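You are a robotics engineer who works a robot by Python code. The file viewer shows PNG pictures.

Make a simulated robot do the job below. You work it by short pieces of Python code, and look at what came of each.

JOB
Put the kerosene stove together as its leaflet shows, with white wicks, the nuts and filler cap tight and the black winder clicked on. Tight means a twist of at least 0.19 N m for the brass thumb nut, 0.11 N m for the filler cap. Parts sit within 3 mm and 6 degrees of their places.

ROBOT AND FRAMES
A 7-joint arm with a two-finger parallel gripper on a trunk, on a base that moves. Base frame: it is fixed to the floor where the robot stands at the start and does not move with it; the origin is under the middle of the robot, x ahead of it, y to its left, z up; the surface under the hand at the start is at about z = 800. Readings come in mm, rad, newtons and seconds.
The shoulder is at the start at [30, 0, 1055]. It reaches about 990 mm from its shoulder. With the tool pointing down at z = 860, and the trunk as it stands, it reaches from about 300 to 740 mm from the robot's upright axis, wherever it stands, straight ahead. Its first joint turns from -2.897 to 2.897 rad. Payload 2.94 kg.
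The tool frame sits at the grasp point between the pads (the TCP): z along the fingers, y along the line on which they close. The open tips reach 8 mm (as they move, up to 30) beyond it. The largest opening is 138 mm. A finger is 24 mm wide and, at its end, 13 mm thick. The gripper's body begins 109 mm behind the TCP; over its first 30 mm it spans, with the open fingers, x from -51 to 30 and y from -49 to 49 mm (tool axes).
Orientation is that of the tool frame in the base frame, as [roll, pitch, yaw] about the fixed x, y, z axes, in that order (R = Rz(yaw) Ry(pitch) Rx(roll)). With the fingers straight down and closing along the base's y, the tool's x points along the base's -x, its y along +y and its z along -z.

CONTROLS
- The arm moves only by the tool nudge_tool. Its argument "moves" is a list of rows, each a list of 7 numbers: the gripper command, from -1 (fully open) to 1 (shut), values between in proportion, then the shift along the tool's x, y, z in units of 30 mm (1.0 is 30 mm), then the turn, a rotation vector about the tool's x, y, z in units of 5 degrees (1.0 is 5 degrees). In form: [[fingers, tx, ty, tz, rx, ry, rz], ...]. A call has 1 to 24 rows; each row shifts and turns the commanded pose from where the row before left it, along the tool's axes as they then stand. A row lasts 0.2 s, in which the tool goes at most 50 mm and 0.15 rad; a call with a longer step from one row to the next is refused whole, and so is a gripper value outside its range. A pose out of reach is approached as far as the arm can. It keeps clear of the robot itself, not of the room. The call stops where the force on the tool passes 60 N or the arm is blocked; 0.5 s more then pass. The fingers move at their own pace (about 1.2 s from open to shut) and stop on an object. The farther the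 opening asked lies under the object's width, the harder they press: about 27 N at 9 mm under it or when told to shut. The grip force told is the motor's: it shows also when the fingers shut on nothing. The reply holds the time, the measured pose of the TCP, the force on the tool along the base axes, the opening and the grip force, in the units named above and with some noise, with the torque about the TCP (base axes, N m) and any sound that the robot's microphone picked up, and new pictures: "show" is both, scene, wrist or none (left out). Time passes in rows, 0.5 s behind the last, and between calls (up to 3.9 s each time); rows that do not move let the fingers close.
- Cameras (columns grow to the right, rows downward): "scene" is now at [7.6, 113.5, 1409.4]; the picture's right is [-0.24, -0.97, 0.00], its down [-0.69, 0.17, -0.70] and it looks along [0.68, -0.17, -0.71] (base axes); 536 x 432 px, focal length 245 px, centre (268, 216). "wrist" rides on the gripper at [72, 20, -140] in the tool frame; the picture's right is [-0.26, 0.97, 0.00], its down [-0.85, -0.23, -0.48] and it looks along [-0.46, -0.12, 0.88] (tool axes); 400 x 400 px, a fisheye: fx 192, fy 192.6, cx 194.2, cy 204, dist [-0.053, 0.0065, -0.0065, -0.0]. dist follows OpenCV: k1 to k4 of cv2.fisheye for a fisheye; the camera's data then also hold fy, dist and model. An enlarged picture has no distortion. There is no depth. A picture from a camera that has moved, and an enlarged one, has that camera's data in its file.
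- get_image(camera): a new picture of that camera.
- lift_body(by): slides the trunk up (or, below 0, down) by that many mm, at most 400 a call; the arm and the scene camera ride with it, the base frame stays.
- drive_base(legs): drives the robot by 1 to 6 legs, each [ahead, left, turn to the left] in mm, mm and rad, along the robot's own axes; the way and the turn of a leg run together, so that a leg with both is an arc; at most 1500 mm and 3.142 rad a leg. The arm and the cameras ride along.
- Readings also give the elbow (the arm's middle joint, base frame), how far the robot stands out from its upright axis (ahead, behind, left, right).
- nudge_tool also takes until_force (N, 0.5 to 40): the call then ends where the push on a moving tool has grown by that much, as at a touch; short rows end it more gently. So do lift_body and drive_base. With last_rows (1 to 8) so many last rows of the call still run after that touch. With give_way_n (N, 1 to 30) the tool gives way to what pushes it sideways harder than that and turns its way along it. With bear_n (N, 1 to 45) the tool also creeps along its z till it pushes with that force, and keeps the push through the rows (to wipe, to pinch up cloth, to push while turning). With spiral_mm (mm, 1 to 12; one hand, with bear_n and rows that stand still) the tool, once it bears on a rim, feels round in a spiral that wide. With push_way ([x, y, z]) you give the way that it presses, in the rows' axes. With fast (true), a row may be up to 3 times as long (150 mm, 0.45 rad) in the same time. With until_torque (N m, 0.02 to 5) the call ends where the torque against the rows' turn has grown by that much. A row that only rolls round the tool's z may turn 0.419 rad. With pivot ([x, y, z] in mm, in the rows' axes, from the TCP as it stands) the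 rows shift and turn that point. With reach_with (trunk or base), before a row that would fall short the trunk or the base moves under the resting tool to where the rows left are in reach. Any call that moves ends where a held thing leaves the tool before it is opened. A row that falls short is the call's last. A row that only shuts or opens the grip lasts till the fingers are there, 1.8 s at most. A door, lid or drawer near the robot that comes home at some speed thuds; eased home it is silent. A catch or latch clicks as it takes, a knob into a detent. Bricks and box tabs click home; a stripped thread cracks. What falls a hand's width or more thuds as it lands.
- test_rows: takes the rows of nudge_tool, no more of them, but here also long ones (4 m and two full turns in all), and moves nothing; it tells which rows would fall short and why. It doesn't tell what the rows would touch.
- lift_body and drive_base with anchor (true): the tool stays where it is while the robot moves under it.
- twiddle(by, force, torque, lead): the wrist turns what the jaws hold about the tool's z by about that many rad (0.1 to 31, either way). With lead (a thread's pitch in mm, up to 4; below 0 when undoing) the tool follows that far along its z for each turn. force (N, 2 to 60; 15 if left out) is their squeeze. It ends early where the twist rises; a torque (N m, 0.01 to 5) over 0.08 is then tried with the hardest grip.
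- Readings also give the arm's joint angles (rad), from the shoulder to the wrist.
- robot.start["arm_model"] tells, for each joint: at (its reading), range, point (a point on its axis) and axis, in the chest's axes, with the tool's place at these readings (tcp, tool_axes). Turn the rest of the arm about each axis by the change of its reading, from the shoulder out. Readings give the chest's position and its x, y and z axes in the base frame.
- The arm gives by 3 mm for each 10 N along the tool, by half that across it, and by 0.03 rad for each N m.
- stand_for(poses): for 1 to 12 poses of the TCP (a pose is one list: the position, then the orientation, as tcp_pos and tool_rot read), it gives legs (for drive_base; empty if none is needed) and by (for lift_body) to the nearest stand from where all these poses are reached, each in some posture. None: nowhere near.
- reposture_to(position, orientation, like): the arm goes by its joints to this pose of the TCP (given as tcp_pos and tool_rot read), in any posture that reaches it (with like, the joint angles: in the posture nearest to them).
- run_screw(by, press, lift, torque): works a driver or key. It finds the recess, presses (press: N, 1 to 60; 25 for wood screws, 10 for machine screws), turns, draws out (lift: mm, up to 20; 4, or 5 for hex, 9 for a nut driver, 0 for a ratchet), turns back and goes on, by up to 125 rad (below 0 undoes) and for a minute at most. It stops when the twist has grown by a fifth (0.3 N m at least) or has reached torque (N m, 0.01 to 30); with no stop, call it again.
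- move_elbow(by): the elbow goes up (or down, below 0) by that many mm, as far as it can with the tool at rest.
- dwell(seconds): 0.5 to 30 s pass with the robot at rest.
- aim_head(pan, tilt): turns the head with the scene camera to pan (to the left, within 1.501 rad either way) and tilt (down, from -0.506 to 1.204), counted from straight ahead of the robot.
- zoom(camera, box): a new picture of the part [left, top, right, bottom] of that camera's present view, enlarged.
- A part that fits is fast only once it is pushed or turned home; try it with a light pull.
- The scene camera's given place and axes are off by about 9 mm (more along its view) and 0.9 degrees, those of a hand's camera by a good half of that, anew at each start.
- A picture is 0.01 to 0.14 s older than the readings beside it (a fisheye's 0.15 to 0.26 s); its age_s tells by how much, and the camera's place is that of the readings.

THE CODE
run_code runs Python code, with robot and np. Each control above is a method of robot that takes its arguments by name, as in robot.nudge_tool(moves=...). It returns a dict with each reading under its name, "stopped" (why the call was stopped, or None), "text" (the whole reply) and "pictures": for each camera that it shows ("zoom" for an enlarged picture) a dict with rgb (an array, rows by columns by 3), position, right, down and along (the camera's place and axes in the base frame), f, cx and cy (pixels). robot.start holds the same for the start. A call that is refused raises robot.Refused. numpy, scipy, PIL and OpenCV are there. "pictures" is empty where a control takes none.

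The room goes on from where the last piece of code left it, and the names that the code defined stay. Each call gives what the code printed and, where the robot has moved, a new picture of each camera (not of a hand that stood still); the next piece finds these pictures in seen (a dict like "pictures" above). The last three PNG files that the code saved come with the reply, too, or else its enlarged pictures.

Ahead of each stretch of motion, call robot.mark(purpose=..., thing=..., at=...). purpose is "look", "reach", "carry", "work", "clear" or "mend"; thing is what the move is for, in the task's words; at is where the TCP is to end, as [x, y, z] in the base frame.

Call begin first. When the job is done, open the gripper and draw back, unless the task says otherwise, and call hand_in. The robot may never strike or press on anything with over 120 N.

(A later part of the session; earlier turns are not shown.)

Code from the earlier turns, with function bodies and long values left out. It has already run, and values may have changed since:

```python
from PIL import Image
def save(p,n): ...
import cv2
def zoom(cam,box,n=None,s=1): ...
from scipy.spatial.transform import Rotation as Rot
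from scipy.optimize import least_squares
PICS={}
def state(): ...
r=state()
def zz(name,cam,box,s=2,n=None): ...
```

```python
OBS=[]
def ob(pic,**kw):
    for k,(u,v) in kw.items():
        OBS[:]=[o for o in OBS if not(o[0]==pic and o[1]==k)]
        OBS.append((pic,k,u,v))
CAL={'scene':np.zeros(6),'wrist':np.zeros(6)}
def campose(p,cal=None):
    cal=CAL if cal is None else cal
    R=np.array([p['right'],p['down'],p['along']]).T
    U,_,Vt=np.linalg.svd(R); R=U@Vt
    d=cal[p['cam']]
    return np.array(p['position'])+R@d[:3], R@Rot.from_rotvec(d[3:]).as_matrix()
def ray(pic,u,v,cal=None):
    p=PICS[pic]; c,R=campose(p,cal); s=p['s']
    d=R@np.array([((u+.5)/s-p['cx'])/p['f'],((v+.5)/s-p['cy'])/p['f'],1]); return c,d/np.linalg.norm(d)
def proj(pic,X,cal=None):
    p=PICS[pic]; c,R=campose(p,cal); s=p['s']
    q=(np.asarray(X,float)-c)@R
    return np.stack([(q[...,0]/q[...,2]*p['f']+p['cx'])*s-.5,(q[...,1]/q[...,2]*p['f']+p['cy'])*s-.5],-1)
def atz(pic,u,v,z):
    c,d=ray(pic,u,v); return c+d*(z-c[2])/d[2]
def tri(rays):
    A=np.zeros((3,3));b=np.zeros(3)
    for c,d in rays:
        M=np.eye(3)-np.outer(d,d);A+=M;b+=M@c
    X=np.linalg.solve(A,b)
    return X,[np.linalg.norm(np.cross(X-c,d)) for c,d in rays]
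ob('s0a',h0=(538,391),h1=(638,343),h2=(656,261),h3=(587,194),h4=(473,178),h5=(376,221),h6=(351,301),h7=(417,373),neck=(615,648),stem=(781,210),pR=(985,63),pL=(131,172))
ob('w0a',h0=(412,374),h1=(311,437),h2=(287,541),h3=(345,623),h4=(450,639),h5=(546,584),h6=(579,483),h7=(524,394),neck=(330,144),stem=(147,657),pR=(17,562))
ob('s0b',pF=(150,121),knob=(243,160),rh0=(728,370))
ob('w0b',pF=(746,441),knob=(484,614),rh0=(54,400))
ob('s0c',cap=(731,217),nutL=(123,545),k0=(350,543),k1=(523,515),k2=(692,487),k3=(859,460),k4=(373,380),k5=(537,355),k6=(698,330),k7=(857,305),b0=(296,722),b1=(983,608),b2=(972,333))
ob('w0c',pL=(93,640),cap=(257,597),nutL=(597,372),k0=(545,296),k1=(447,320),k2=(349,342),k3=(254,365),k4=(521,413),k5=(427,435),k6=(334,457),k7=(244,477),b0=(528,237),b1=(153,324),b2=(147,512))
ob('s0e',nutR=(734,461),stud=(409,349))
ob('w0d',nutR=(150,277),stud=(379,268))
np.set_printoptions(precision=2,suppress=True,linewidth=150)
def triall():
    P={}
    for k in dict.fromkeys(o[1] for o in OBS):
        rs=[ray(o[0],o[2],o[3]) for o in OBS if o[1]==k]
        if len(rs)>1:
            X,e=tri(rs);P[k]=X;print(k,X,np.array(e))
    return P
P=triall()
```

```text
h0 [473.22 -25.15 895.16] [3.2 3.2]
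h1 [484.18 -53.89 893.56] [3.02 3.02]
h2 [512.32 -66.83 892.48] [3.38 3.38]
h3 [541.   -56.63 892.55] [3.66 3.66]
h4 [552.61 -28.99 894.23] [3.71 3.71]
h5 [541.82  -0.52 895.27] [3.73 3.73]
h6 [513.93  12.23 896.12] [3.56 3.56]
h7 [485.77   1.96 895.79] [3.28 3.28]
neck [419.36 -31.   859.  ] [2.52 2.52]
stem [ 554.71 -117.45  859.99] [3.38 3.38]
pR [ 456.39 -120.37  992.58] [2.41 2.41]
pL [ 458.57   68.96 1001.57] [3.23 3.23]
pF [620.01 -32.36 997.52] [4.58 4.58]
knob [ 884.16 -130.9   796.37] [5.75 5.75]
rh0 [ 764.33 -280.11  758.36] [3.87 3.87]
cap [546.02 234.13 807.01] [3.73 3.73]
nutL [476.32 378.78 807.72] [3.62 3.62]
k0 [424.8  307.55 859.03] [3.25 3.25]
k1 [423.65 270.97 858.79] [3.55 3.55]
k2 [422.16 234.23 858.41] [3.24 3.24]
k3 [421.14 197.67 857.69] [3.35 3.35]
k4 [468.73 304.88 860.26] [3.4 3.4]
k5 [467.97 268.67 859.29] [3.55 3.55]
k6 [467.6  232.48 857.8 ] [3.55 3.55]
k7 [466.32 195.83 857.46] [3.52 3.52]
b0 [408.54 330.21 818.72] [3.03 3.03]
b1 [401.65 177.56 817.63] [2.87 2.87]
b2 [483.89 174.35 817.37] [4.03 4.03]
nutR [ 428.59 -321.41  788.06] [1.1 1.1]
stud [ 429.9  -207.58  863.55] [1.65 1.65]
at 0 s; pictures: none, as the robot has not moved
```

```python
EXTRA=[]  # functions P-> residual list
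def cons(P):
    r=[]
    def same(keys,s):
        z=np.array([P[k][2] for k in keys if k in P])
        if len(z)>1: r.extend((z-z.mean())/s)
    same(['h%d'%i for i in range(8)],0.1)
    same(['k%d'%i for i in range(8)],0.5)
    same(['pR','pL','pF'],0.2); same(['b0','b1','b2','b3'],0.2); same(['nutL','nutR','nutF'],0.2)
    H=np.array([P['h%d'%i][:2] for i in range(8)]); c=H.mean(0)
    rr=np.linalg.norm(H-c,axis=1); r.extend((rr-rr.mean())/0.1)
    Q=np.array([P[k][:2] for k in ['pR','pL','pF']]); rr=np.linalg.norm(Q-c,axis=1); r.extend((rr-rr.mean())/0.2); r.extend((Q.mean(0)-c)/0.2)
    for f in EXTRA: r.extend(f(P))
    return r
def BA(verbose=True):
    global P
    keys=[k for k in dict.fromkeys(o[1] for o in OBS) if sum(o[1]==k for o in OBS)>1]
    obs=[o for o in OBS if o[1] in keys]
    X0=np.array([tri([ray(o[0],o[2],o[3]) for o in obs if o[1]==k])[0] for k in keys])
    x0=np.r_[CAL['scene'],CAL['wrist'],X0.ravel()]
    sig=np.r_[5,5,8,.009,.009,.009,3,3,4,.005,.005,.005]
    def f(x):
        cal={'scene':x[:6],'wrist':x[6:12]}; Pp=dict(zip(keys,x[12:].reshape(-1,3)))
        r=[(proj(o[0],Pp[o[1]],cal)-o[2:4])/1.5 for o in obs]
        return np.r_[np.ravel(r),x[:12]/sig,cons(Pp)]
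    s=least_squares(f,x0,x_scale=np.r_[sig,np.ones(X0.size)*3],loss='soft_l1',f_scale=2)
    CAL['scene']=s.x[:6];CAL['wrist']=s.x[6:12]
    P=dict(zip(keys,s.x[12:].reshape(-1,3)))
    cov=np.linalg.inv(s.jac.T@s.jac); sd=np.sqrt(np.diag(cov))
    res=s.fun[:2*len(obs)].reshape(-1,2)*1.5
    print('rms px',np.sqrt((res**2).mean()))
    for c in CAL: print(c,CAL[c][:3],np.degrees(CAL[c][3:]))
    if verbose:
        for i,k in enumerate(keys): print(k,P[k],sd[12+3*i:15+3*i],np.array([np.linalg.norm(res[j]) for j,o in enumerate(obs) if o[1]==k]))
BA()
H=np.array([P['h%d'%i] for i in range(8)]);C=H.mean(0);print(C)
for k in ['h0','h1','h2','pR','pL','pF','neck','stem']:
    d=P[k]-C;print(k,np.hypot(*d[:2]),np.degrees(np.arctan2(d[1],d[0])),d[2])
```

```text
rms px 0.4832208491442221
scene [-0.85 -0.9  -0.42] [ 0.48 -0.12 -0.18]
wrist [-0.31 -0.29  0.27] [ 0.17 -0.08  0.01]
h0 [468.88 -24.23 907.66] [5.28 2.87 9.07] [0.19 0.19]
h1 [478.87 -52.02 907.65] [5.45 2.96 9.07] [0.19 0.87]
h2 [505.46 -64.54 907.65] [5.92 3.06 9.07] [0.37 0.59]
h3 [533.33 -54.53 907.66] [6.42 3.05 9.07] [0.41 0.57]
h4 [545.85 -27.79 907.65] [6.63 3.   9.07] [0.27 0.21]
h5 [535.87  -0.12 907.66] [6.45 3.01 9.07] [0.82 0.51]
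h6 [509.26  12.42 907.65] [5.98 3.01 9.07] [0.18 0.45]
h7 [481.37   2.36 907.66] [5.49 2.93 9.07] [0.44 0.95]
neck [416.34 -30.01 872.35] [4.52 2.83 9.74] [1.04 1.15]
stem [ 544.28 -112.73  879.58] [6.78 3.59 9.8 ] [0.32 0.35]
pR [ 450.03 -115.95 1006.6 ] [4.96 3.45 7.17] [0.19 0.28]
pL [ 458.04   68.58 1006.64] [5.09 3.39 7.17] [0.98 2.12]
pF [ 613.88  -31.02 1006.55] [7.91 3.12 7.18] [1.07 0.17]
knob [ 860.8  -124.89  819.86] [14.52  4.53 12.23] [0.73 0.77]
rh0 [ 728.85 -260.24  800.52] [11.35  6.45 12.35] [0.47 0.52]
cap [543.81 231.93 815.09] [ 6.87  6.13 11.05] [0.52 0.96]
nutL [475.21 375.78 813.86] [ 5.78  8.83 10.99] [0.28 0.51]
k0 [424.06 305.01 865.01] [4.84 7.36 9.91] [0.28 0.38]
k1 [422.73 268.49 865.09] [4.78 6.65 9.91] [0.71 1.23]
k2 [421.35 232.02 865.12] [4.72 5.97 9.9 ] [0.06 0.08]
k3 [420.06 195.55 865.1 ] [4.67 5.31 9.9 ] [0.21 0.35]
k4 [468.28 302.97 865.31] [5.52 7.35 9.91] [0.61 0.85]
k5 [467.06 266.59 865.19] [5.46 6.65 9.91] [0.27 0.45]
k6 [466.04 230.24 864.98] [5.41 5.97 9.91] [0.42 0.58]
k7 [464.69 193.82 865.06] [5.37 5.32 9.91] [0.17 0.24]
b0 [407.66 326.98 825.89] [ 4.68  7.8  10.71] [0.63 1.09]
b1 [401.01 175.54 825.95] [ 4.44  4.97 10.7 ] [0.8  1.31]
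b2 [481.81 172.22 825.94] [ 5.7   4.99 10.71] [0.7  1.43]
nutR [ 421.47 -307.47  813.85] [ 4.87  6.67 10.99] [0.37 0.53]
stud [ 423.86 -199.55  883.46] [4.72 4.68 9.57] [0. 0.]
[507.36 -26.06 907.66]
h0 38.52638873692565 177.28676347649596 0.0032302060945994526
h1 38.54731321112272 -137.65348246215615 -0.006633883357835657
h2 38.52553616195645 -92.82264986070203 -0.0018235450312431567
pR 106.61880785149953 -122.52856783149072 98.94229682926618
pL 106.71463249584396 117.52678362800965 98.98253995886034
pF 106.63633325600361 -2.66698911983514 98.89630608494895
neck 91.110476002413 -177.51505104731666 -35.30266437634657
stem 94.20980347377089 -66.92655931281128 -28.07265656830384
at 0 s; pictures: none, as the robot has not moved
```

```python
zz('w0e','wrist',[100,0,300,160])
zz('s0f','scene',[100,240,420,432])
D=[np.pi,0,np.pi]
poses=[[861,-125,835]+D,[544,-113,900]+D,[416,-30,890]+D]
print(robot.stand_for(poses=poses)['text'])
print(robot.stand_for(poses=poses+[[420,195,880]+D,[475,376,835]+D,[790,-330,835]+D,[423,-200,900]+D])['text'])
print(robot.stand_for(poses=[[861,-125,835]+D])['text'])
print(atz('s0c',380,862,800),atz('s0c',1071,742,800),atz('s0e',0,838,800),atz('s0e',960,674,800))
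```

```text
legs: [[300.0, -75.0, 0.0]]
by: -200.0
legs: [[300.0, -75.0, 0.0]]
by: -200.0
legs: [[375.0, 0.0, 0.0]]
by: -200.0
[384.06 315.21 800.  ] [377.74 161.25 800.  ] [365.01 -82.71 800.  ] [ 353.66 -337.2   800.  ]
at 0 s; pictures: scene, wrist, w0e.png, s0f.png
```

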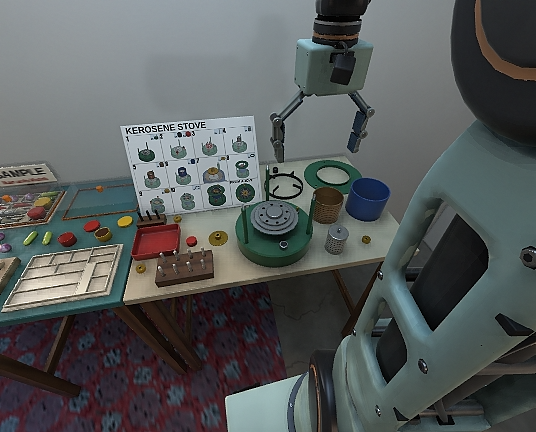

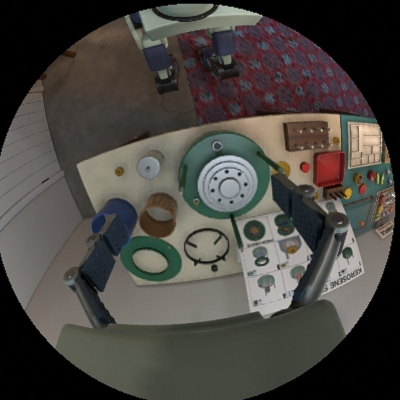

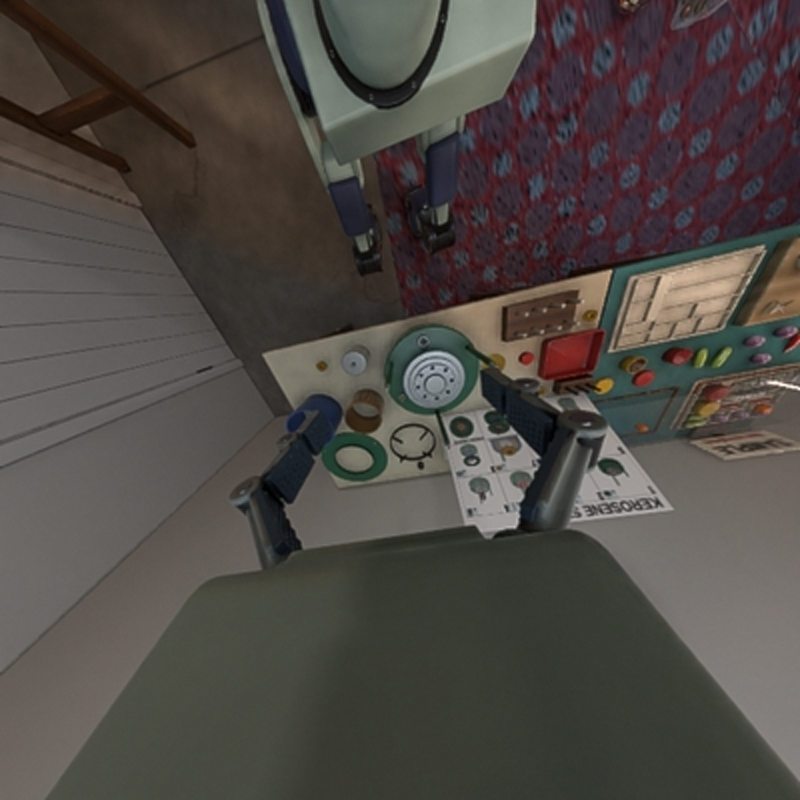

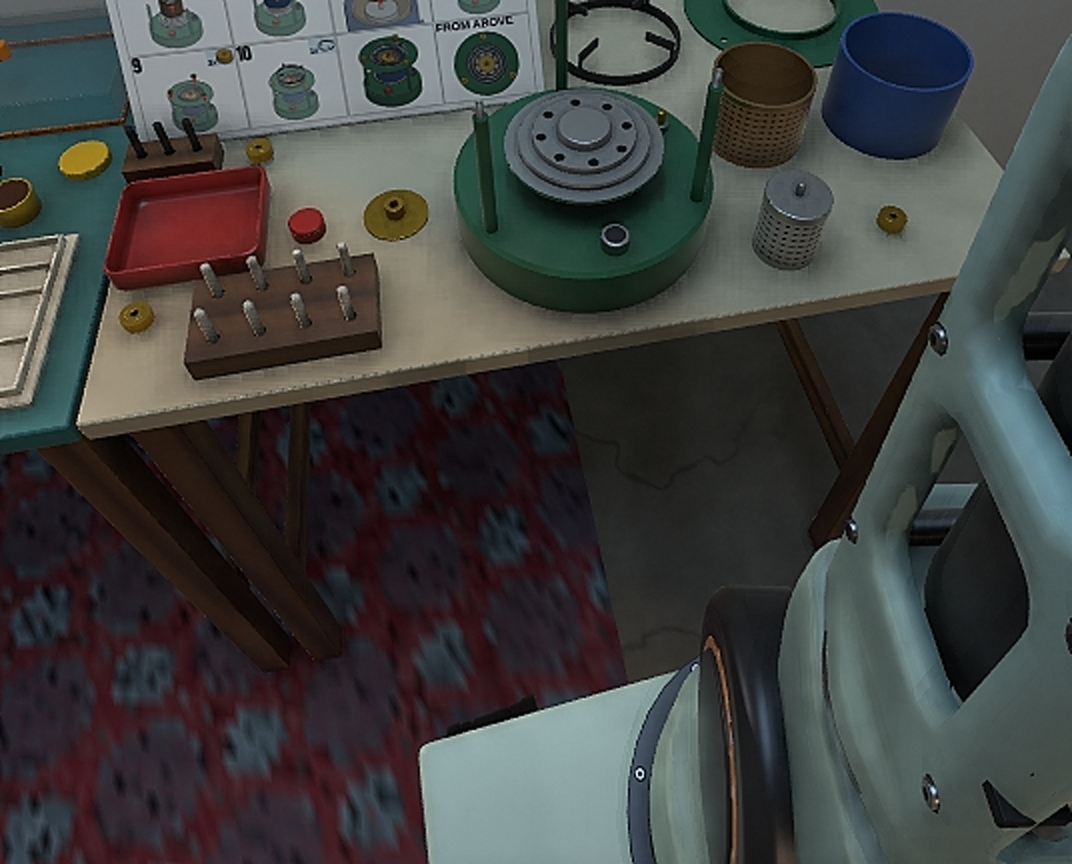

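```python
zz('w0f','wrist',[130,5,260,90])
zz('w0g','wrist',[215,200,335,320])
zz('s0g','scene',[215,100,365,220])
print('wall',atz('s0b',50,123,800),atz('s0b',1071,15,800))
```

```text
wall [930.58 -68.51 800.  ] [ 911.36 -476.72  800.  ]
at 0 s; pictures: w0f.png, w0g.png, s0g.png
```

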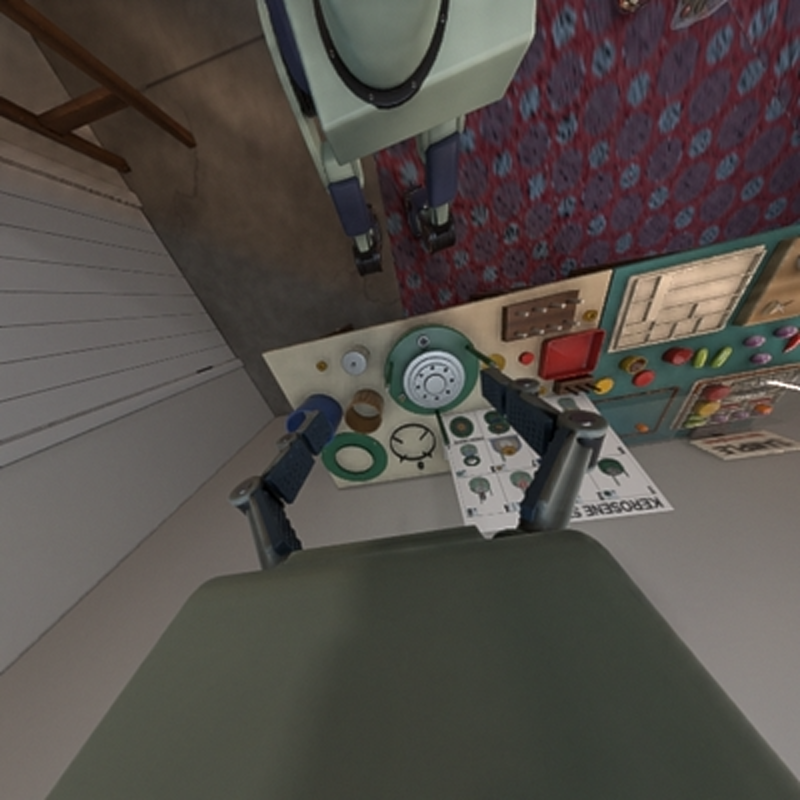

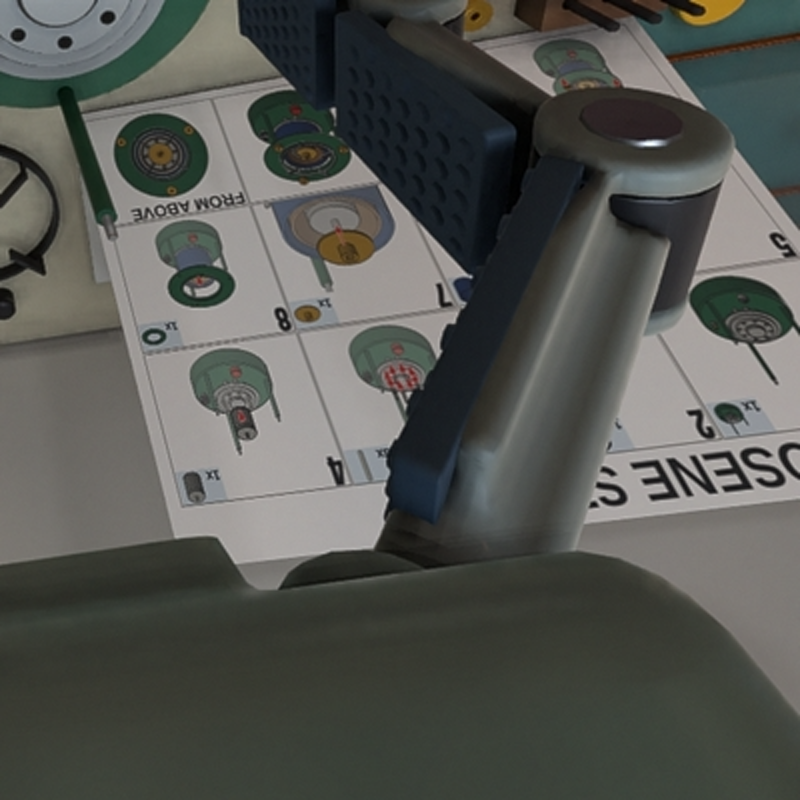

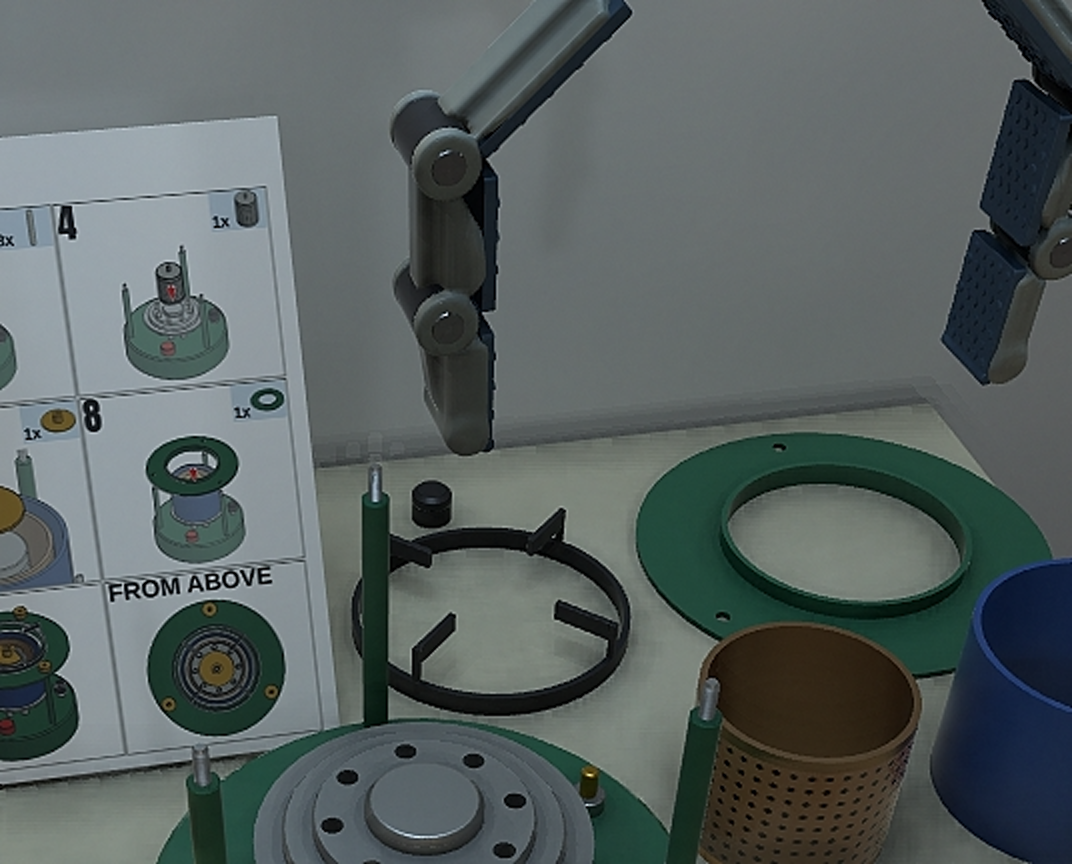

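```python
def atplane(pic,u,v,n,d0):
    c,d=ray(pic,u,v); n=np.array(n,float); return c+d*(d0-c@n)/(d@n)
T0=np.array([394.7,-77.9,1160.2])
for nm,uv in dict(tip=(468,455),padtip=(492,450),padtop=(492,337),knuck=(448,327),knuck_out=(420,327),knuck2=(447,167),k2out=(412,167),back=(443,420),pad2bot=(496,308),pad2top=(496,178)).items():
    print(nm,atplane('s0g',*uv,[1,0,0],394.7-12)-T0)
print('leaflet', tri([ray('s0g',267,187),ray('w0g',182,505)]), tri([ray('s0g',305,560),ray('w0g',116,226)]), atz('w0g',83,115,800),atz('w0b',706,549,800))
print('top', atplane('s0g',277,116,[0,1,0],-50))
print('box', tri([ray('s0f',420,745),ray('w0e',532,35)]),atz('s0f',420,745,914),atz('s0f',670,675,914),atz('w0e',327,128,914),atz('w0e',534,25,914))
print('feet',atz('w0e',368,272,0),atz('w0e',440,248,0))
```

```text
tip [-12.    77.62   0.09]
padtip [-12.    71.17   0.63]
padtop [-12.    72.74  33.11]
knuck [-12.    84.1   37.26]
knuck_out [-12.    91.16  38.16]
knuck2 [-12.    85.52  77.3 ]
k2out [-12.    93.75  78.15]
back [-12.    84.64  11.46]
pad2bot [-12.    72.1   40.79]
pad2top [-12.    73.73  73.49]
leaflet (array([ 805.34,  -23.81, 1042.42]), [np.float64(0.46864509854903197), np.float64(0.4686450985490847)]) (array([714.99, -17.54, 891.85]), [np.float64(2.0616016067125393), np.float64(2.0616016067124563)]) [678.9  -16.39 800.  ] [870.04 -35.04 800.  ]
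top [ 914.77  -50.   1029.17]
box (array([100.32, 163.94, 906.6 ]), [np.float64(0.9042593141690959), np.float64(0.9042593141690974)]) [ 99.46 163.97 914.  ] [ 98.64  34.6  914.  ] [104.85 -98.99 914.  ] [ 98.08 160.73 914.  ]
feet [ 142.81 -197.93    0.  ] [142.84 223.07   0.  ]
at 0 s; pictures: none, as the robot has not moved
```

```python
def fitcirc(pts,z=None,r=None):
    # pts: list of (pic,u,v); circle level, unknown z if several views
    def f(x):
        zz_=x[3] if z is None else z; rr=x[2] if r is None else r
        return [np.linalg.norm(atz(p,u,v,zz_)[:2]-x[:2])-rr for p,u,v in pts]
    Q=np.array([atz(p,u,v,z or 870) for p,u,v in pts]); c=Q.mean(0)
    s=least_squares(f,[c[0],c[1],np.linalg.norm(Q[:,:2]-c[:2],axis=1).mean(),z or 870])
    return np.array([s.x[0],s.x[1],s.x[3] if z is None else z,s.x[2] if r is None else r]),np.abs(s.fun).max()
def L(pic,*uv): return [(pic,u,v) for u,v in uv]
print('plate',fitcirc(L('s0a',(221,330),(788,330),(505,531),(505,131),(300,462),(710,463))+L('w0a',(160,490),(691,450),(440,229),(425,722))))
print('step2',fitcirc(L('s0a',(272,310),(738,310),(505,472))+L('w0a',(211,495),(650,470),(440,290),(430,692))))
print('step3',fitcirc(L('s0a',(322,285),(688,285),(505,415),(505,160))+L('w0a',(259,510),(606,490),(440,345),(432,665))))
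print('boss',fitcirc(L('s0a',(414,260),(596,260),(505,324),(505,197))+L('w0a',(349,530),(527,515),(440,443),(438,602))))
print('tank',fitcirc(L('s0a',(40,460),(964,470),(505,805),(490,123))+L('w0a',(440,1),(400,786),(2,430))))
print('neck',fitcirc(L('s0a',(565,652),(665,652),(615,611),(615,692)),z=872.3))
print('cap',fitcirc(L('s0c',(668,228),(794,208),(742,172),(720,266)),z=814))
print('knob',fitcirc(L('s0b',(210,165),(276,165),(243,144),(243,186)),z=818))
print('brown',fitcirc(L('s0d',(152,430),(523,455),(320,319),(370,555))+L('w0d',(318,640),(592,655),(455,536),(460,764))))
print('inner',fitcirc(L('s0e',(280,370),(521,405),(390,299),(415,477))+L('w0d',(300,245),(474,260),(380,168),(395,339))))
for z in (880,890,900): print('blue',fitcirc(L('s0d',(609,305),(790,214),(905,496),(1071,352),(1060,440),(700,440)),z=z))
print('blue bot',fitcirc(L('s0d',(538,565),(600,665),(810,738),(940,700),(700,722)),z=800))
print('ring',fitcirc(L('s0d',(47,175),(340,4),(738,200),(540,405),(150,322)),z=803))
print('collar',fitcirc(L('s0d',(189,150),(370,51),(607,195),(440,293)),z=813), [atz('s0d',*uv,803) for uv in [(193,311),(287,28)]])
print('trivet',fitcirc(L('s0b',(110,360),(574,365),(340,222),(340,506)),z=809))
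print('nut',fitcirc(L('s0e',(683,458),(785,468),(730,427),(738,500)),z=813))
zz('s0h','scene',[160,200,250,272])
```

```text
plate (array([507.64, -26.11, 895.25,  70.69]), np.float64(1.2190155420027224))
step2 (array([507.83, -26.03, 900.95,  57.95]), np.float64(0.39070355090679243))
step3 (array([508.08, -26.18, 906.61,  45.41]), np.float64(0.2777593600458417))
boss (array([507.74, -25.9 , 914.81,  22.56]), np.float64(0.5120786622967834))
tank (array([507.32, -25.04, 855.61, 119.04]), np.float64(2.087570701270323))
neck (array([415.68, -29.57, 872.3 ,  11.91]), np.float64(0.18481102884027223))
cap (array([544.47, 232.2 , 814.  ,  16.15]), np.float64(0.09773800940015676))
knob (array([ 860.87, -124.74,  818.  ,   12.56]), np.float64(0.7379071024809569))
brown (array([ 571.87, -229.18,  881.51,   51.31]), np.float64(0.3708128328276459))
inner (array([ 424.11, -200.14,  869.73,   29.01]), np.float64(0.6459962758821796))
blue (array([ 574.53, -388.29,  880.  ,   65.66]), np.float64(0.9656158086380344))
blue (array([ 563.85, -378.81,  890.  ,   64.42]), np.float64(0.947437213073627))
blue (array([ 553.17, -369.34,  900.  ,   63.18]), np.float64(0.9292072523016657))
blue bot (array([ 559.38, -375.71,  800.  ,   63.65]), np.float64(0.693423749109229))
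ring (array([ 774.27, -353.27,  803.  ,  121.74]), np.float64(0.2075087270822138))
collar (array([ 774.89, -353.32,  813.  ,   72.77]), np.float64(0.4984443037850781)) [array([ 725.45, -259.05,  803.  ]), array([ 881.04, -358.53,  803.  ])]
trivet (array([ 756.28, -131.55,  809.  ,   77.8 ]), np.float64(0.06773984553703372))
nut (array([ 421.4 , -307.79,  813.  ,   13.04]), np.float64(0.1611666975252053))
at 0 s; pictures: s0h.png
```

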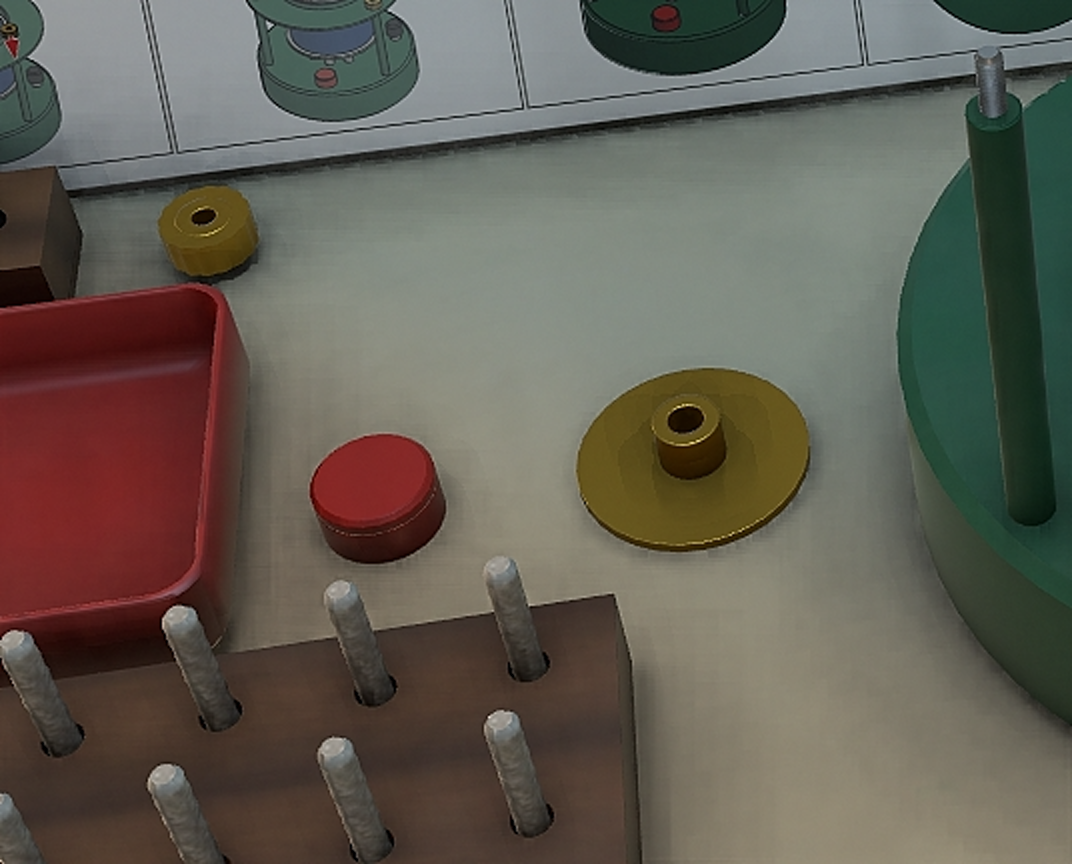

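```python
print('nutF',atz('s0h',204,216,813.5),'spreader',fitcirc(L('s0h',(577,470),(809,445),(705,368),(680,546)),z=802),atz('s0h',686,418,816),atz('s0h',686,418,820))
print('tray',atz('s0h',215,288,826),atz('s0h',195,600,826),'blackblock',atz('s0h',57,168,826),atz('s0h',40,265,826),'leaflet foot',atz('s0h',200,180,800))
from scipy.interpolate import CubicSpline, PchipInterpolator
from scipy.spatial.transform import Slerp
ST={'r':robot.start}
LOG=[]
def Rof(r): return Rot.from_euler('xyz',r['tool_rot']).as_matrix()
def Rdown(yaw=0,lean=0):
    # yaw deg about base z (0: closing along y, camera toward robot); lean deg: wrist leans to the camera side
    return Rot.from_euler('z',yaw,degrees=True).as_matrix()@Rot.from_euler('y',-lean,degrees=True).as_matrix()@np.diag([-1.,1,-1])
def gcmd(w): return float(np.clip(1-w/69.,-1,1))
CMD={'p':np.array([394.7,-77.9,1160.]),'R':Rdown(),'w':138}
def torows(poses,p=None,R=None):
    p=CMD['p'].copy() if p is None else p; R=CMD['R'].copy() if R is None else R; rows=[]
    for q,Q,w in poses:
        t=R.T@(np.asarray(q,float)-p)/30; rv=np.degrees(Rot.from_matrix(R.T@Q).as_rotvec())/5
        rows.append([gcmd(w)]+[float(a) for a in t]+[float(a) for a in rv]); p=np.asarray(q,float);R=Q
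    return rows
def path(wps,step=42,rstep=7.5,blend=35,ease=True):
    # wps: (pos,R or None,width or None); rounded corners, eased ends
    ps=[CMD['p']];Rs=[CMD['R']];ws=[CMD['w']]
    for q,Q,w in wps:
        ps.append(np.asarray(q,float));Rs.append(Rs[-1] if Q is None else Q);ws.append(ws[-1] if w is None else w)
    seg=[max(np.linalg.norm(ps[i+1]-ps[i])/step,np.degrees(Rot.from_matrix(Rs[i].T@Rs[i+1]).magnitude())/rstep,1e-3) for i in range(len(ps)-1)]
    T=np.r_[0,np.cumsum(seg)];ps=np.array(ps);sl=Slerp(T,Rot.from_matrix(Rs))
    def pos(t):
        for i in range(1,len(T)-1):
            va=(ps[i]-ps[i-1])/seg[i-1];vb=(ps[i+1]-ps[i])/seg[i]
            h=min(blend/max(np.linalg.norm(va),np.linalg.norm(vb),1e-6),seg[i-1]/2,seg[i]/2)
            if h>0 and abs(t-T[i])<h:
                u=(t-T[i]+h)/(2*h);return (1-u)**2*(ps[i]-va*h)+2*u*(1-u)*ps[i]+u*u*(ps[i]+vb*h)
        return np.array([np.interp(t,T,ps[:,k]) for k in range(3)])
    n=int(np.ceil(T[-1]+(1.2 if ease and T[-1]>1 else 0)))
    while True:
        v=np.ones(n)
        if ease and n>2: v[0]=.55;v[-1]=.35;v[-2]=min(v[-2],.8) if n>3 else v[-2]
        if T[-1]/v.sum()<=1.001: break
        n+=1
    ts=np.minimum(np.cumsum(v)/v.sum()*T[-1],T[-1])
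    return [(pos(t),sl([t]).as_matrix()[0],float(np.interp(t,T,ws))) for t in ts]
def brief(r):
    R=Rof(r); 
    print('t',r['clock'],'tcp',np.array(r['tcp_pos']),'err',np.array(r['tcp_pos'])-CMD['p'],'roterr',np.degrees(Rot.from_matrix(R@CMD['R'].T).as_rotvec()),'F',r['ft_force'],'T',r['torque'],'w',r['grip_width'],'gf',r['grasp_force'],'stop',r['stopped'])
    ex=[l for l in r['text'].split('\n') if not l.split(':')[0] in ('clock','tcp_pos','tool_rot','ft_force','torque','grip_width','grasp_force','joint angles','elbow','trunk travel left (down, up)','robot x, y, heading','stands out','chest position','chest axes','head pan, tilt')]
    if ex: print('  |',' | '.join(ex))
def run(poses,**kw):
    rows=torows(poses)
    for i in range(0,len(rows),24):
        r=robot.nudge_tool(moves=rows[i:i+24],**kw); ST['r']=r; LOG.append(r)
        q,Q,w=poses[min(i+23,len(poses)-1)]
        CMD.update(p=np.asarray(q,float).copy(),R=Q,w=w); brief(r)
        if r['stopped']: 
            CMD.update(p=np.array(r['tcp_pos'],float),R=Rof(r)); break
    return r
def test(poses):
    rows=torows(poses); print(len(rows),'rows',robot.test_rows(moves=rows[:24])['text'])
print(Rdown(0,15))
for base in [(70,-60),(75,-90)]:
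    off=np.r_[base,0]
    print(base)
    test(path([(np.array([854,-125,930])-off,Rdown(0,15),50),(np.array([853,-125,832])-off,None,None)]))
    test(path([(np.array([650,290,930])-off,Rdown(0,0),50),(np.array([660,290,832])-off,None,None)]))
```

```text
nutF [657.22 278.03 813.5 ] spreader (array([544.23, 149.99, 802.  ,  31.34]), np.float64(0.16410087773940418)) [545.19 149.91 816.  ] [541.58 149.67 820.  ]
tray [614.02 271.06 826.  ] [504.61 273.89 826.  ] blackblock [673.56 316.02 826.  ] [634.45 318.44 826.  ] leaflet foot [687.83 283.22 800.  ]
[[-0.97  0.    0.26]
 [ 0.    1.    0.  ]
 [-0.26  0.   -0.97]]
(70, -60)
15 rows every row is in reach
17 rows every row is in reach
(75, -90)
15 rows every row is in reach
17 rows every row is in reach
at 0 s; pictures: scene, wrist
```

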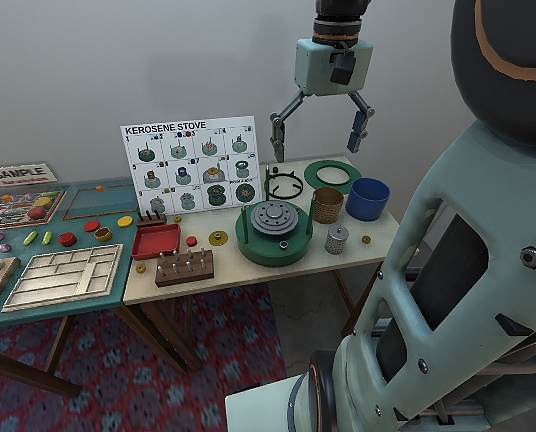

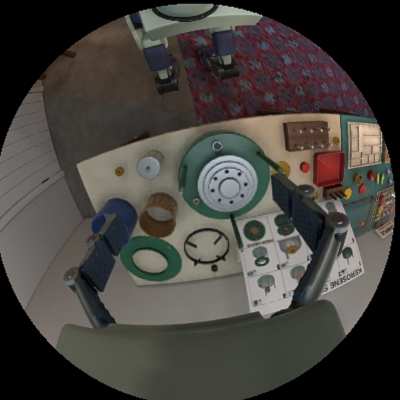

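```python
robot.mark(purpose='reach',thing='black winder',at=[853,-125,832])
r=robot.drive_base(legs=[[70,-100,0]]); print(r['text']); ST['r']=r
CMD.update(p=np.array(r['tcp_pos'],float),R=Rof(r))
print({k:v for k,v in r['pictures']['scene'].items() if k!='rgb'})
```

```text
clock: 1.8
tcp_pos: [463.4, -181.3, 1161.3]
tool_rot: [-3.141, 0.001, 3.139]
ft_force: [-0.6, 0.0, 0.4]
torque: [0.01, -0.03, -0.01]
grip_width: 138.0
grasp_force: 0.2
joint angles: [0.279, -0.035, 0.066, 1.653, 0.002, 1.522, -0.213]
elbow: [121.7, -106.6, 1416.6]
trunk travel left (down, up): [-275.0, 179.0]
robot x, y, heading: [66.5, -102.6, -0.003]
stands out: [446.0, 283.0, 283.0, 283.0]
chest position: [68.3, -102.2, 1054.2]
chest axes: [[1.0, -0.0015, -0.0001], [0.0015, 1.0, 0.0001], [0.0001, -0.0001, 1.0]]
head pan, tilt: [-0.241, 0.789]
{'position': array([  77.4,   11.1, 1409.5]), 'right': array([-0.24, -0.97, -0.  ]), 'down': array([-0.69,  0.17, -0.7 ]), 'along': array([ 0.68, -0.17, -0.71]), 'f': 244.8, 'cx': 268.0, 'cy': 216.0, 'age_s': 0.046}
at 2 s; pictures: scene, wrist
```

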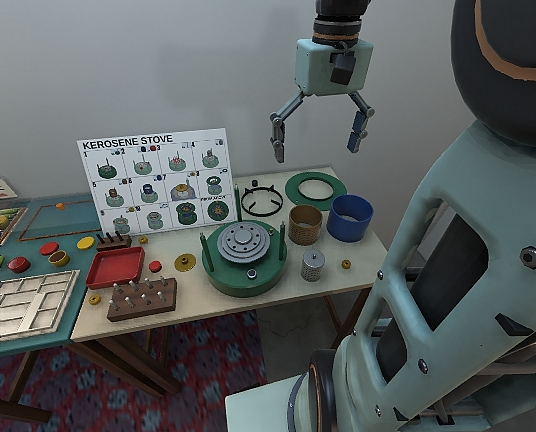

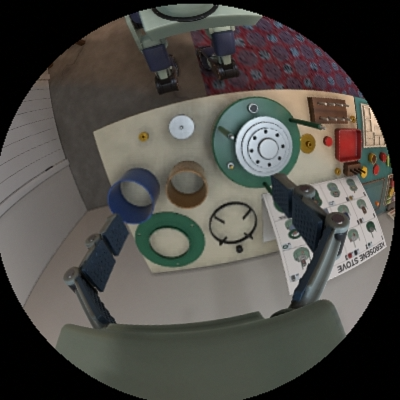

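```python
def fullpic(cam):
    p=dict(robot.get_image(camera=cam)['pictures'][cam]); p['cam']=cam; return p
def projfull(p,X):
    c,R=campose(p); q=np.atleast_2d((np.asarray(X,float)-c)@R)
    if p.get('model')=='fisheye':
        rr=np.hypot(q[:,0],q[:,1]); th=np.arctan2(rr,q[:,2]); k=p['dist']
        td=th*(1+k[0]*th**2+k[1]*th**4+k[2]*th**6+k[3]*th**8)
        return np.c_[p['f']*td*q[:,0]/rr+p['cx'],p['fy']*td*q[:,1]/rr+p['cy']]
    return np.c_[p['f']*q[:,0]/q[:,2]+p['cx'],p['f']*q[:,1]/q[:,2]+p['cy']]
def zat(name,cam,X,size=None,s=2,keep=True):
    p=fullpic(cam); u,v=projfull(p,X)[0]
    size=size or (90 if cam=='scene' else 67); hh=size*(432/536 if cam=='scene' else 1)
    Wd,Hh=(536,432) if cam=='scene' else (400,400)
    l=float(np.clip(u-size/2,0,Wd-size));t=float(np.clip(v-hh/2,0,Hh-hh))
    return zz(name,cam,[l,t,l+size,t+hh],s=s)
def big(pic):
    p=PICS[pic]; return cv2.resize(p['rgb'],None,fx=p['s'],fy=p['s'],interpolation=cv2.INTER_CUBIC)
def blob(pic,u,v,rad,dark=True):
    g=cv2.GaussianBlur(big(pic).astype(np.float32).mean(2),(0,0),1)
    if not dark: g=-g
    Hh,Ww=g.shape
    for it in range(3):
        x0,y0=int(round(u-rad)),int(round(v-rad));x1,y1=x0+2*int(rad)+1,y0+2*int(rad)+1
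        if x0<0 or y0<0 or x1>Ww or y1>Hh: return None
        w=g[y0:y1,x0:x1]; lo=np.percentile(w,5);hi=np.percentile(w,70)
        m=(w<(lo*.4+hi*.6)).astype(np.uint8); n,lab,st,ce=cv2.connectedComponentsWithStats(m)
        if n<2: return None
        i=1+np.argmin([np.hypot(ce[j][0]+x0-u,ce[j][1]+y0-v)+(1e3 if st[j][4]<0.04*m.size else 0) for j in range(1,n)])
        u,v=ce[i][0]+x0,ce[i][1]+y0
    s=st[i]
    if s[0]==0 or s[1]==0 or s[0]+s[2]>=m.shape[1] or s[1]+s[3]>=m.shape[0]: return None
    return u,v
def pxmm(pic,X):
    return max(np.linalg.norm(proj(pic,np.asarray(X)+d)-proj(pic,X)) for d in np.eye(3)[:2])
def autoholes(pic,keys=None,r=8):
    out={}
    for k in keys or ['h%d'%i for i in range(8)]:
        uv=proj(pic,P[k]); b=blob(pic,*uv,pxmm(pic,P[k])*r)
        if b is not None: ob(pic,**{k:b}); out[k]=np.round(np.array(b)-uv,1).tolist()
    print(pic,out)
def overlay(pic,pts=(),circs=(),n=None,labels=True):
    im=big(pic).copy(); c0,R0=campose(PICS[pic])
    for k,X in (pts.items() if isinstance(pts,dict) else enumerate(pts)):
        if (np.asarray(X)-c0)@R0[:,2]<10: continue
        u,v=proj(pic,X)
        if -50<u<2000 and -50<v<2000:
            cv2.drawMarker(im,(int(round(u)),int(round(v))),(255,0,255),cv2.MARKER_CROSS,9,1)
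            if labels: cv2.putText(im,str(k),(int(u)+8,int(v)-8),0,.4,(255,255,0),1)
    for c in circs:
        a=np.linspace(0,2*np.pi,60,endpoint=False); Q=np.c_[c[0]+c[3]*np.cos(a),c[1]+c[3]*np.sin(a),np.full(60,c[2])]
        for u,v in proj(pic,Q):
            if -50<u<2000 and -50<v<2000: cv2.circle(im,(int(round(u)),int(round(v))),1,(0,255,255),-1)
    Image.fromarray(im).save(n or pic+'.png')
autoholes('s0a');autoholes('w0a')
zat('s1a','scene',[505,-26,900]); autoholes('s1a'); overlay('s1a',P)
zat('w1a','wrist',[505,-26,900],100); autoholes('w1a'); overlay('w1a',P)
zat('w1b','wrist',[790,-200,810],100); overlay('w1b',P)
print(PICS['w1a']['position'])
```

```text
s0a {'h0': [-0.1, 0.2], 'h1': [-0.3, 0.1], 'h2': [-0.2, -0.2], 'h3': [-0.2, 0.1], 'h4': [0.0, 0.1], 'h5': [-0.4, 0.3], 'h6': [-0.3, 0.6], 'h7': [-0.5, 0.2]}
w0a {'h0': [-0.8, 0.3], 'h1': [-0.5, 0.6], 'h2': [-0.4, 0.9], 'h3': [-0.4, 0.5], 'h4': [-0.5, 0.5], 'h5': [-0.4, 0.4], 'h6': [-0.6, -0.0], 'h7': [-0.5, 0.4]}
s1a {'h0': [-4.9, 5.9], 'h1': [-4.8, 5.5], 'h2': [-4.6, 4.7], 'h3': [-4.5, 4.9], 'h4': [-4.6, 4.8], 'h5': [-5.3, 5.3], 'h6': [-5.5, 5.9], 'h7': [-5.7, 5.9]}
w1a {'h0': [2.1, -3.0], 'h1': [2.1, -3.0], 'h2': [1.8, -2.5], 'h3': [1.9, -2.6], 'h4': [1.8, -2.5], 'h5': [2.1, -2.7], 'h6': [2.1, -3.1], 'h7': [2.4, -3.0]}
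[ 392.9 -161.  1302.7]
at 2 s; pictures: s1a.png, w1a.png, w1b.png
```

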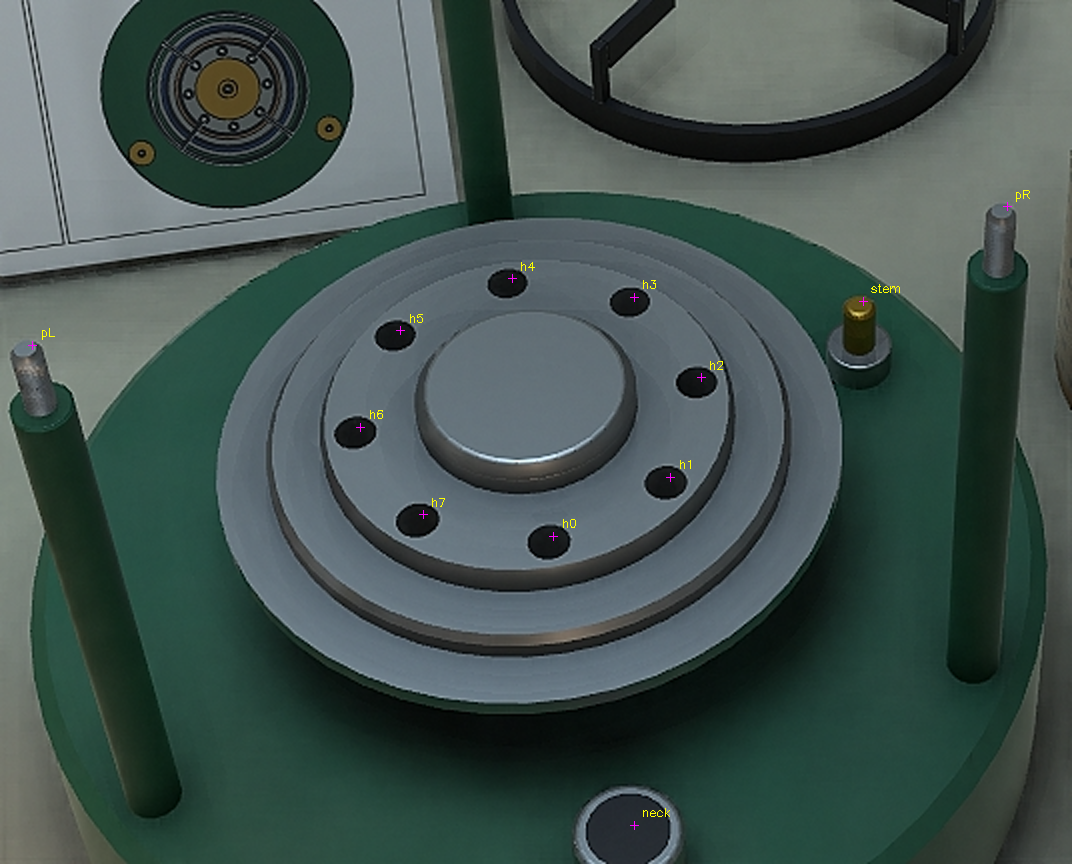

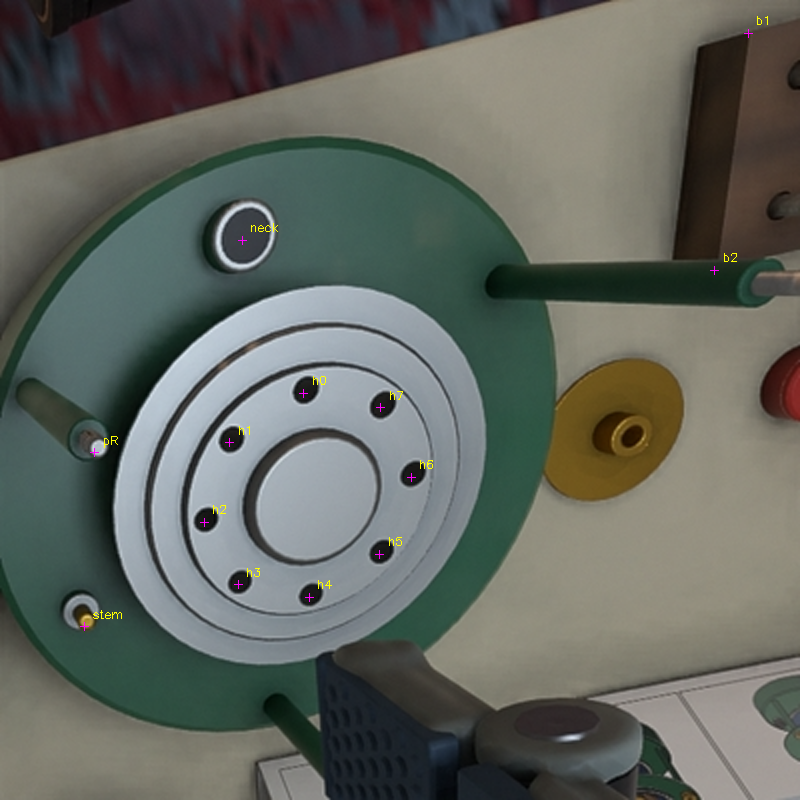

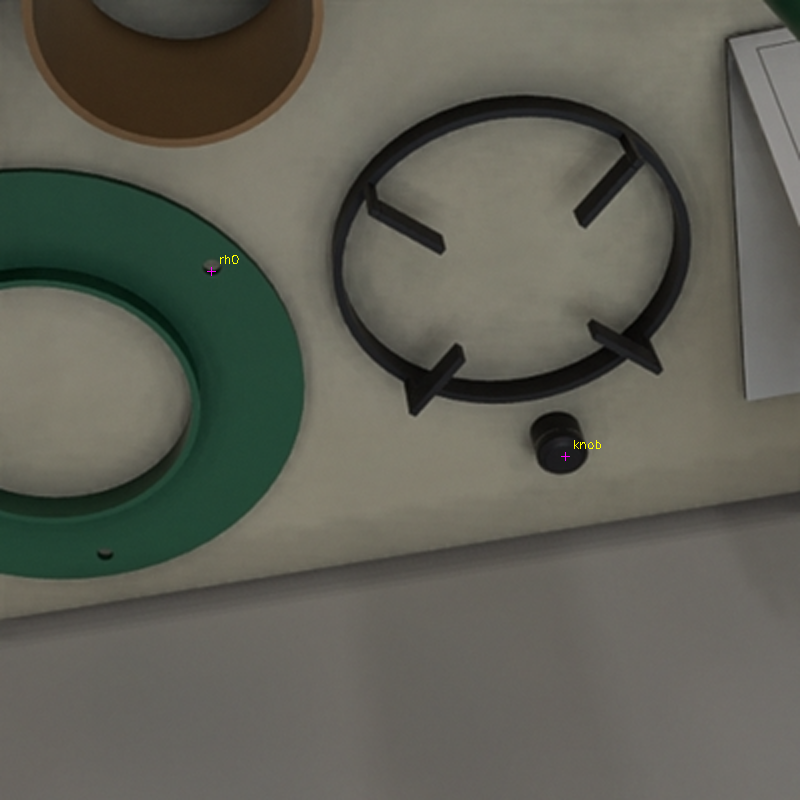

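```python
ob('s1a',pL=(26,349),pR=(1001,211),stem=(860,305),neck=(628,830))
ob('w1a',neck=(245,235),pR=(97,447),stem=(87,620),b1=(748,32))
ob('w1b',knob=(562,456),rh0=(211,267),rh1=(105,554))
ob('s0d',rh1=(287,28))
BA(False); print({k:P[k] for k in ['knob','stem','neck','rh0','rh1','h0','nutL','cap']})
MOUNT=[]
def addmount(r):
    p=fullpic('wrist'); Rc=np.array([p['right'],p['down'],p['along']]).T; R=Rof(r)
    MOUNT.append((R.T@(p['position']-np.array(r['tcp_pos'])),Rot.from_matrix(R.T@Rc)))
addmount(ST['r']);print(MOUNT[-1][0])
CMD.update(p=np.array([464.7,-180.6,1160.3]),R=Rdown(-0.09))
Rk=Rdown(0,15)
K=P['knob'].copy(); K[2]=805
pre=K-Rk[:,2]*(28+70)
print(pre)
ps=path([([700,-150,1080],Rdown(0,11),80),(pre,Rk,50)],blend=80)
test(ps)
r=run(ps); addmount(r); print(MOUNT[-1][0]); print(r['text'])
```

```text
rms px 0.5873842116256929
scene [ 0.04 -3.37  2.59] [ 0.31 -0.09 -0.14]
wrist [-0.01 -1.39 -0.17] [ 0.27 -0.14  0.07]
{'knob': array([ 857.29, -125.41,  820.2 ]), 'stem': array([ 538.7 , -111.57,  885.05]), 'neck': array([413.26, -29.84, 877.5 ]), 'rh0': array([ 721.84, -257.96,  805.  ]), 'rh1': array([ 876.15, -357.28,  804.15]), 'h0': array([465.57, -24.37, 911.52]), 'nutL': array([472.04, 371.09, 819.18]), 'cap': array([539.59, 228.79, 820.27])}
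[  70.41   20.03 -141.48]
[ 831.93 -125.41  899.66]
13 rows every row is in reach
t 5.2 tcp [ 833.3 -126.3  899.8] err [ 1.37 -0.89  0.14] roterr [ 0.2   0.1  -0.15] F [0.5, 0.5, -0.4] T [0.02, -0.01, 0.02] w 49.7 gf 0.2 stop None
  | joints allow a turn about the tool's z of: [3.316, -3.316]
[  72.99   19.62 -141.66]
clock: 5.2
tcp_pos: [833.3, -126.3, 899.8]
tool_rot: [3.138, 0.26, 3.138]
ft_force: [0.5, 0.5, -0.4]
torque: [0.02, -0.01, 0.02]
grip_width: 49.7
grasp_force: 0.2
joint angles: [0.072, 0.979, 0.089, 0.876, -0.075, 1.03, 0.002]
elbow: [416.8, -123.1, 1227.1]
joints allow a turn about the tool's z of: [3.316, -3.316]
trunk travel left (down, up): [-275.0, 179.0]
robot x, y, heading: [66.7, -102.9, -0.003]
stands out: [782.0, 283.0, 283.0, 283.0]
chest position: [68.5, -102.4, 1054.2]
chest axes: [[1.0, -0.0015, 0.0], [0.0015, 1.0, 0.0], [0.0, 0.0, 1.0]]
head pan, tilt: [-0.241, 0.789]
at 5 s; pictures: scene, wrist
```

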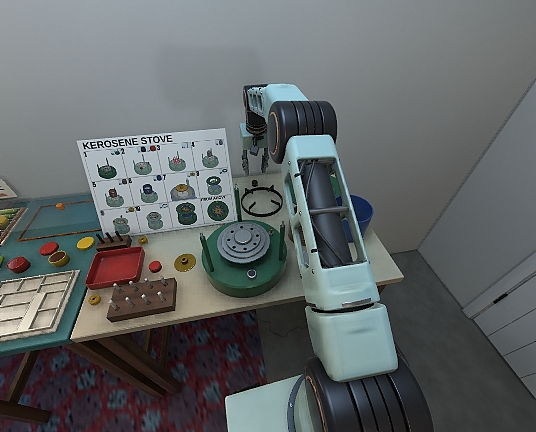

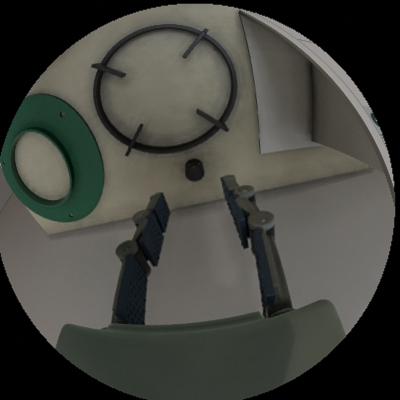

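```python
zz('w2a','wrist',[140,130,260,250]); overlay('w2a',P)
zz('w2b','wrist',[30,85,170,225]); overlay('w2b',P)
zat('s2a','scene',[845,-125,870]); overlay('s2a',P)
print(PICS['w2a']['position'],PICS['s2a']['position'])
```

```text
[ 726.4 -106.8 1018. ] [  77.6   10.9 1409.4]
at 5 s; pictures: w2a.png, w2b.png, s2a.png
```

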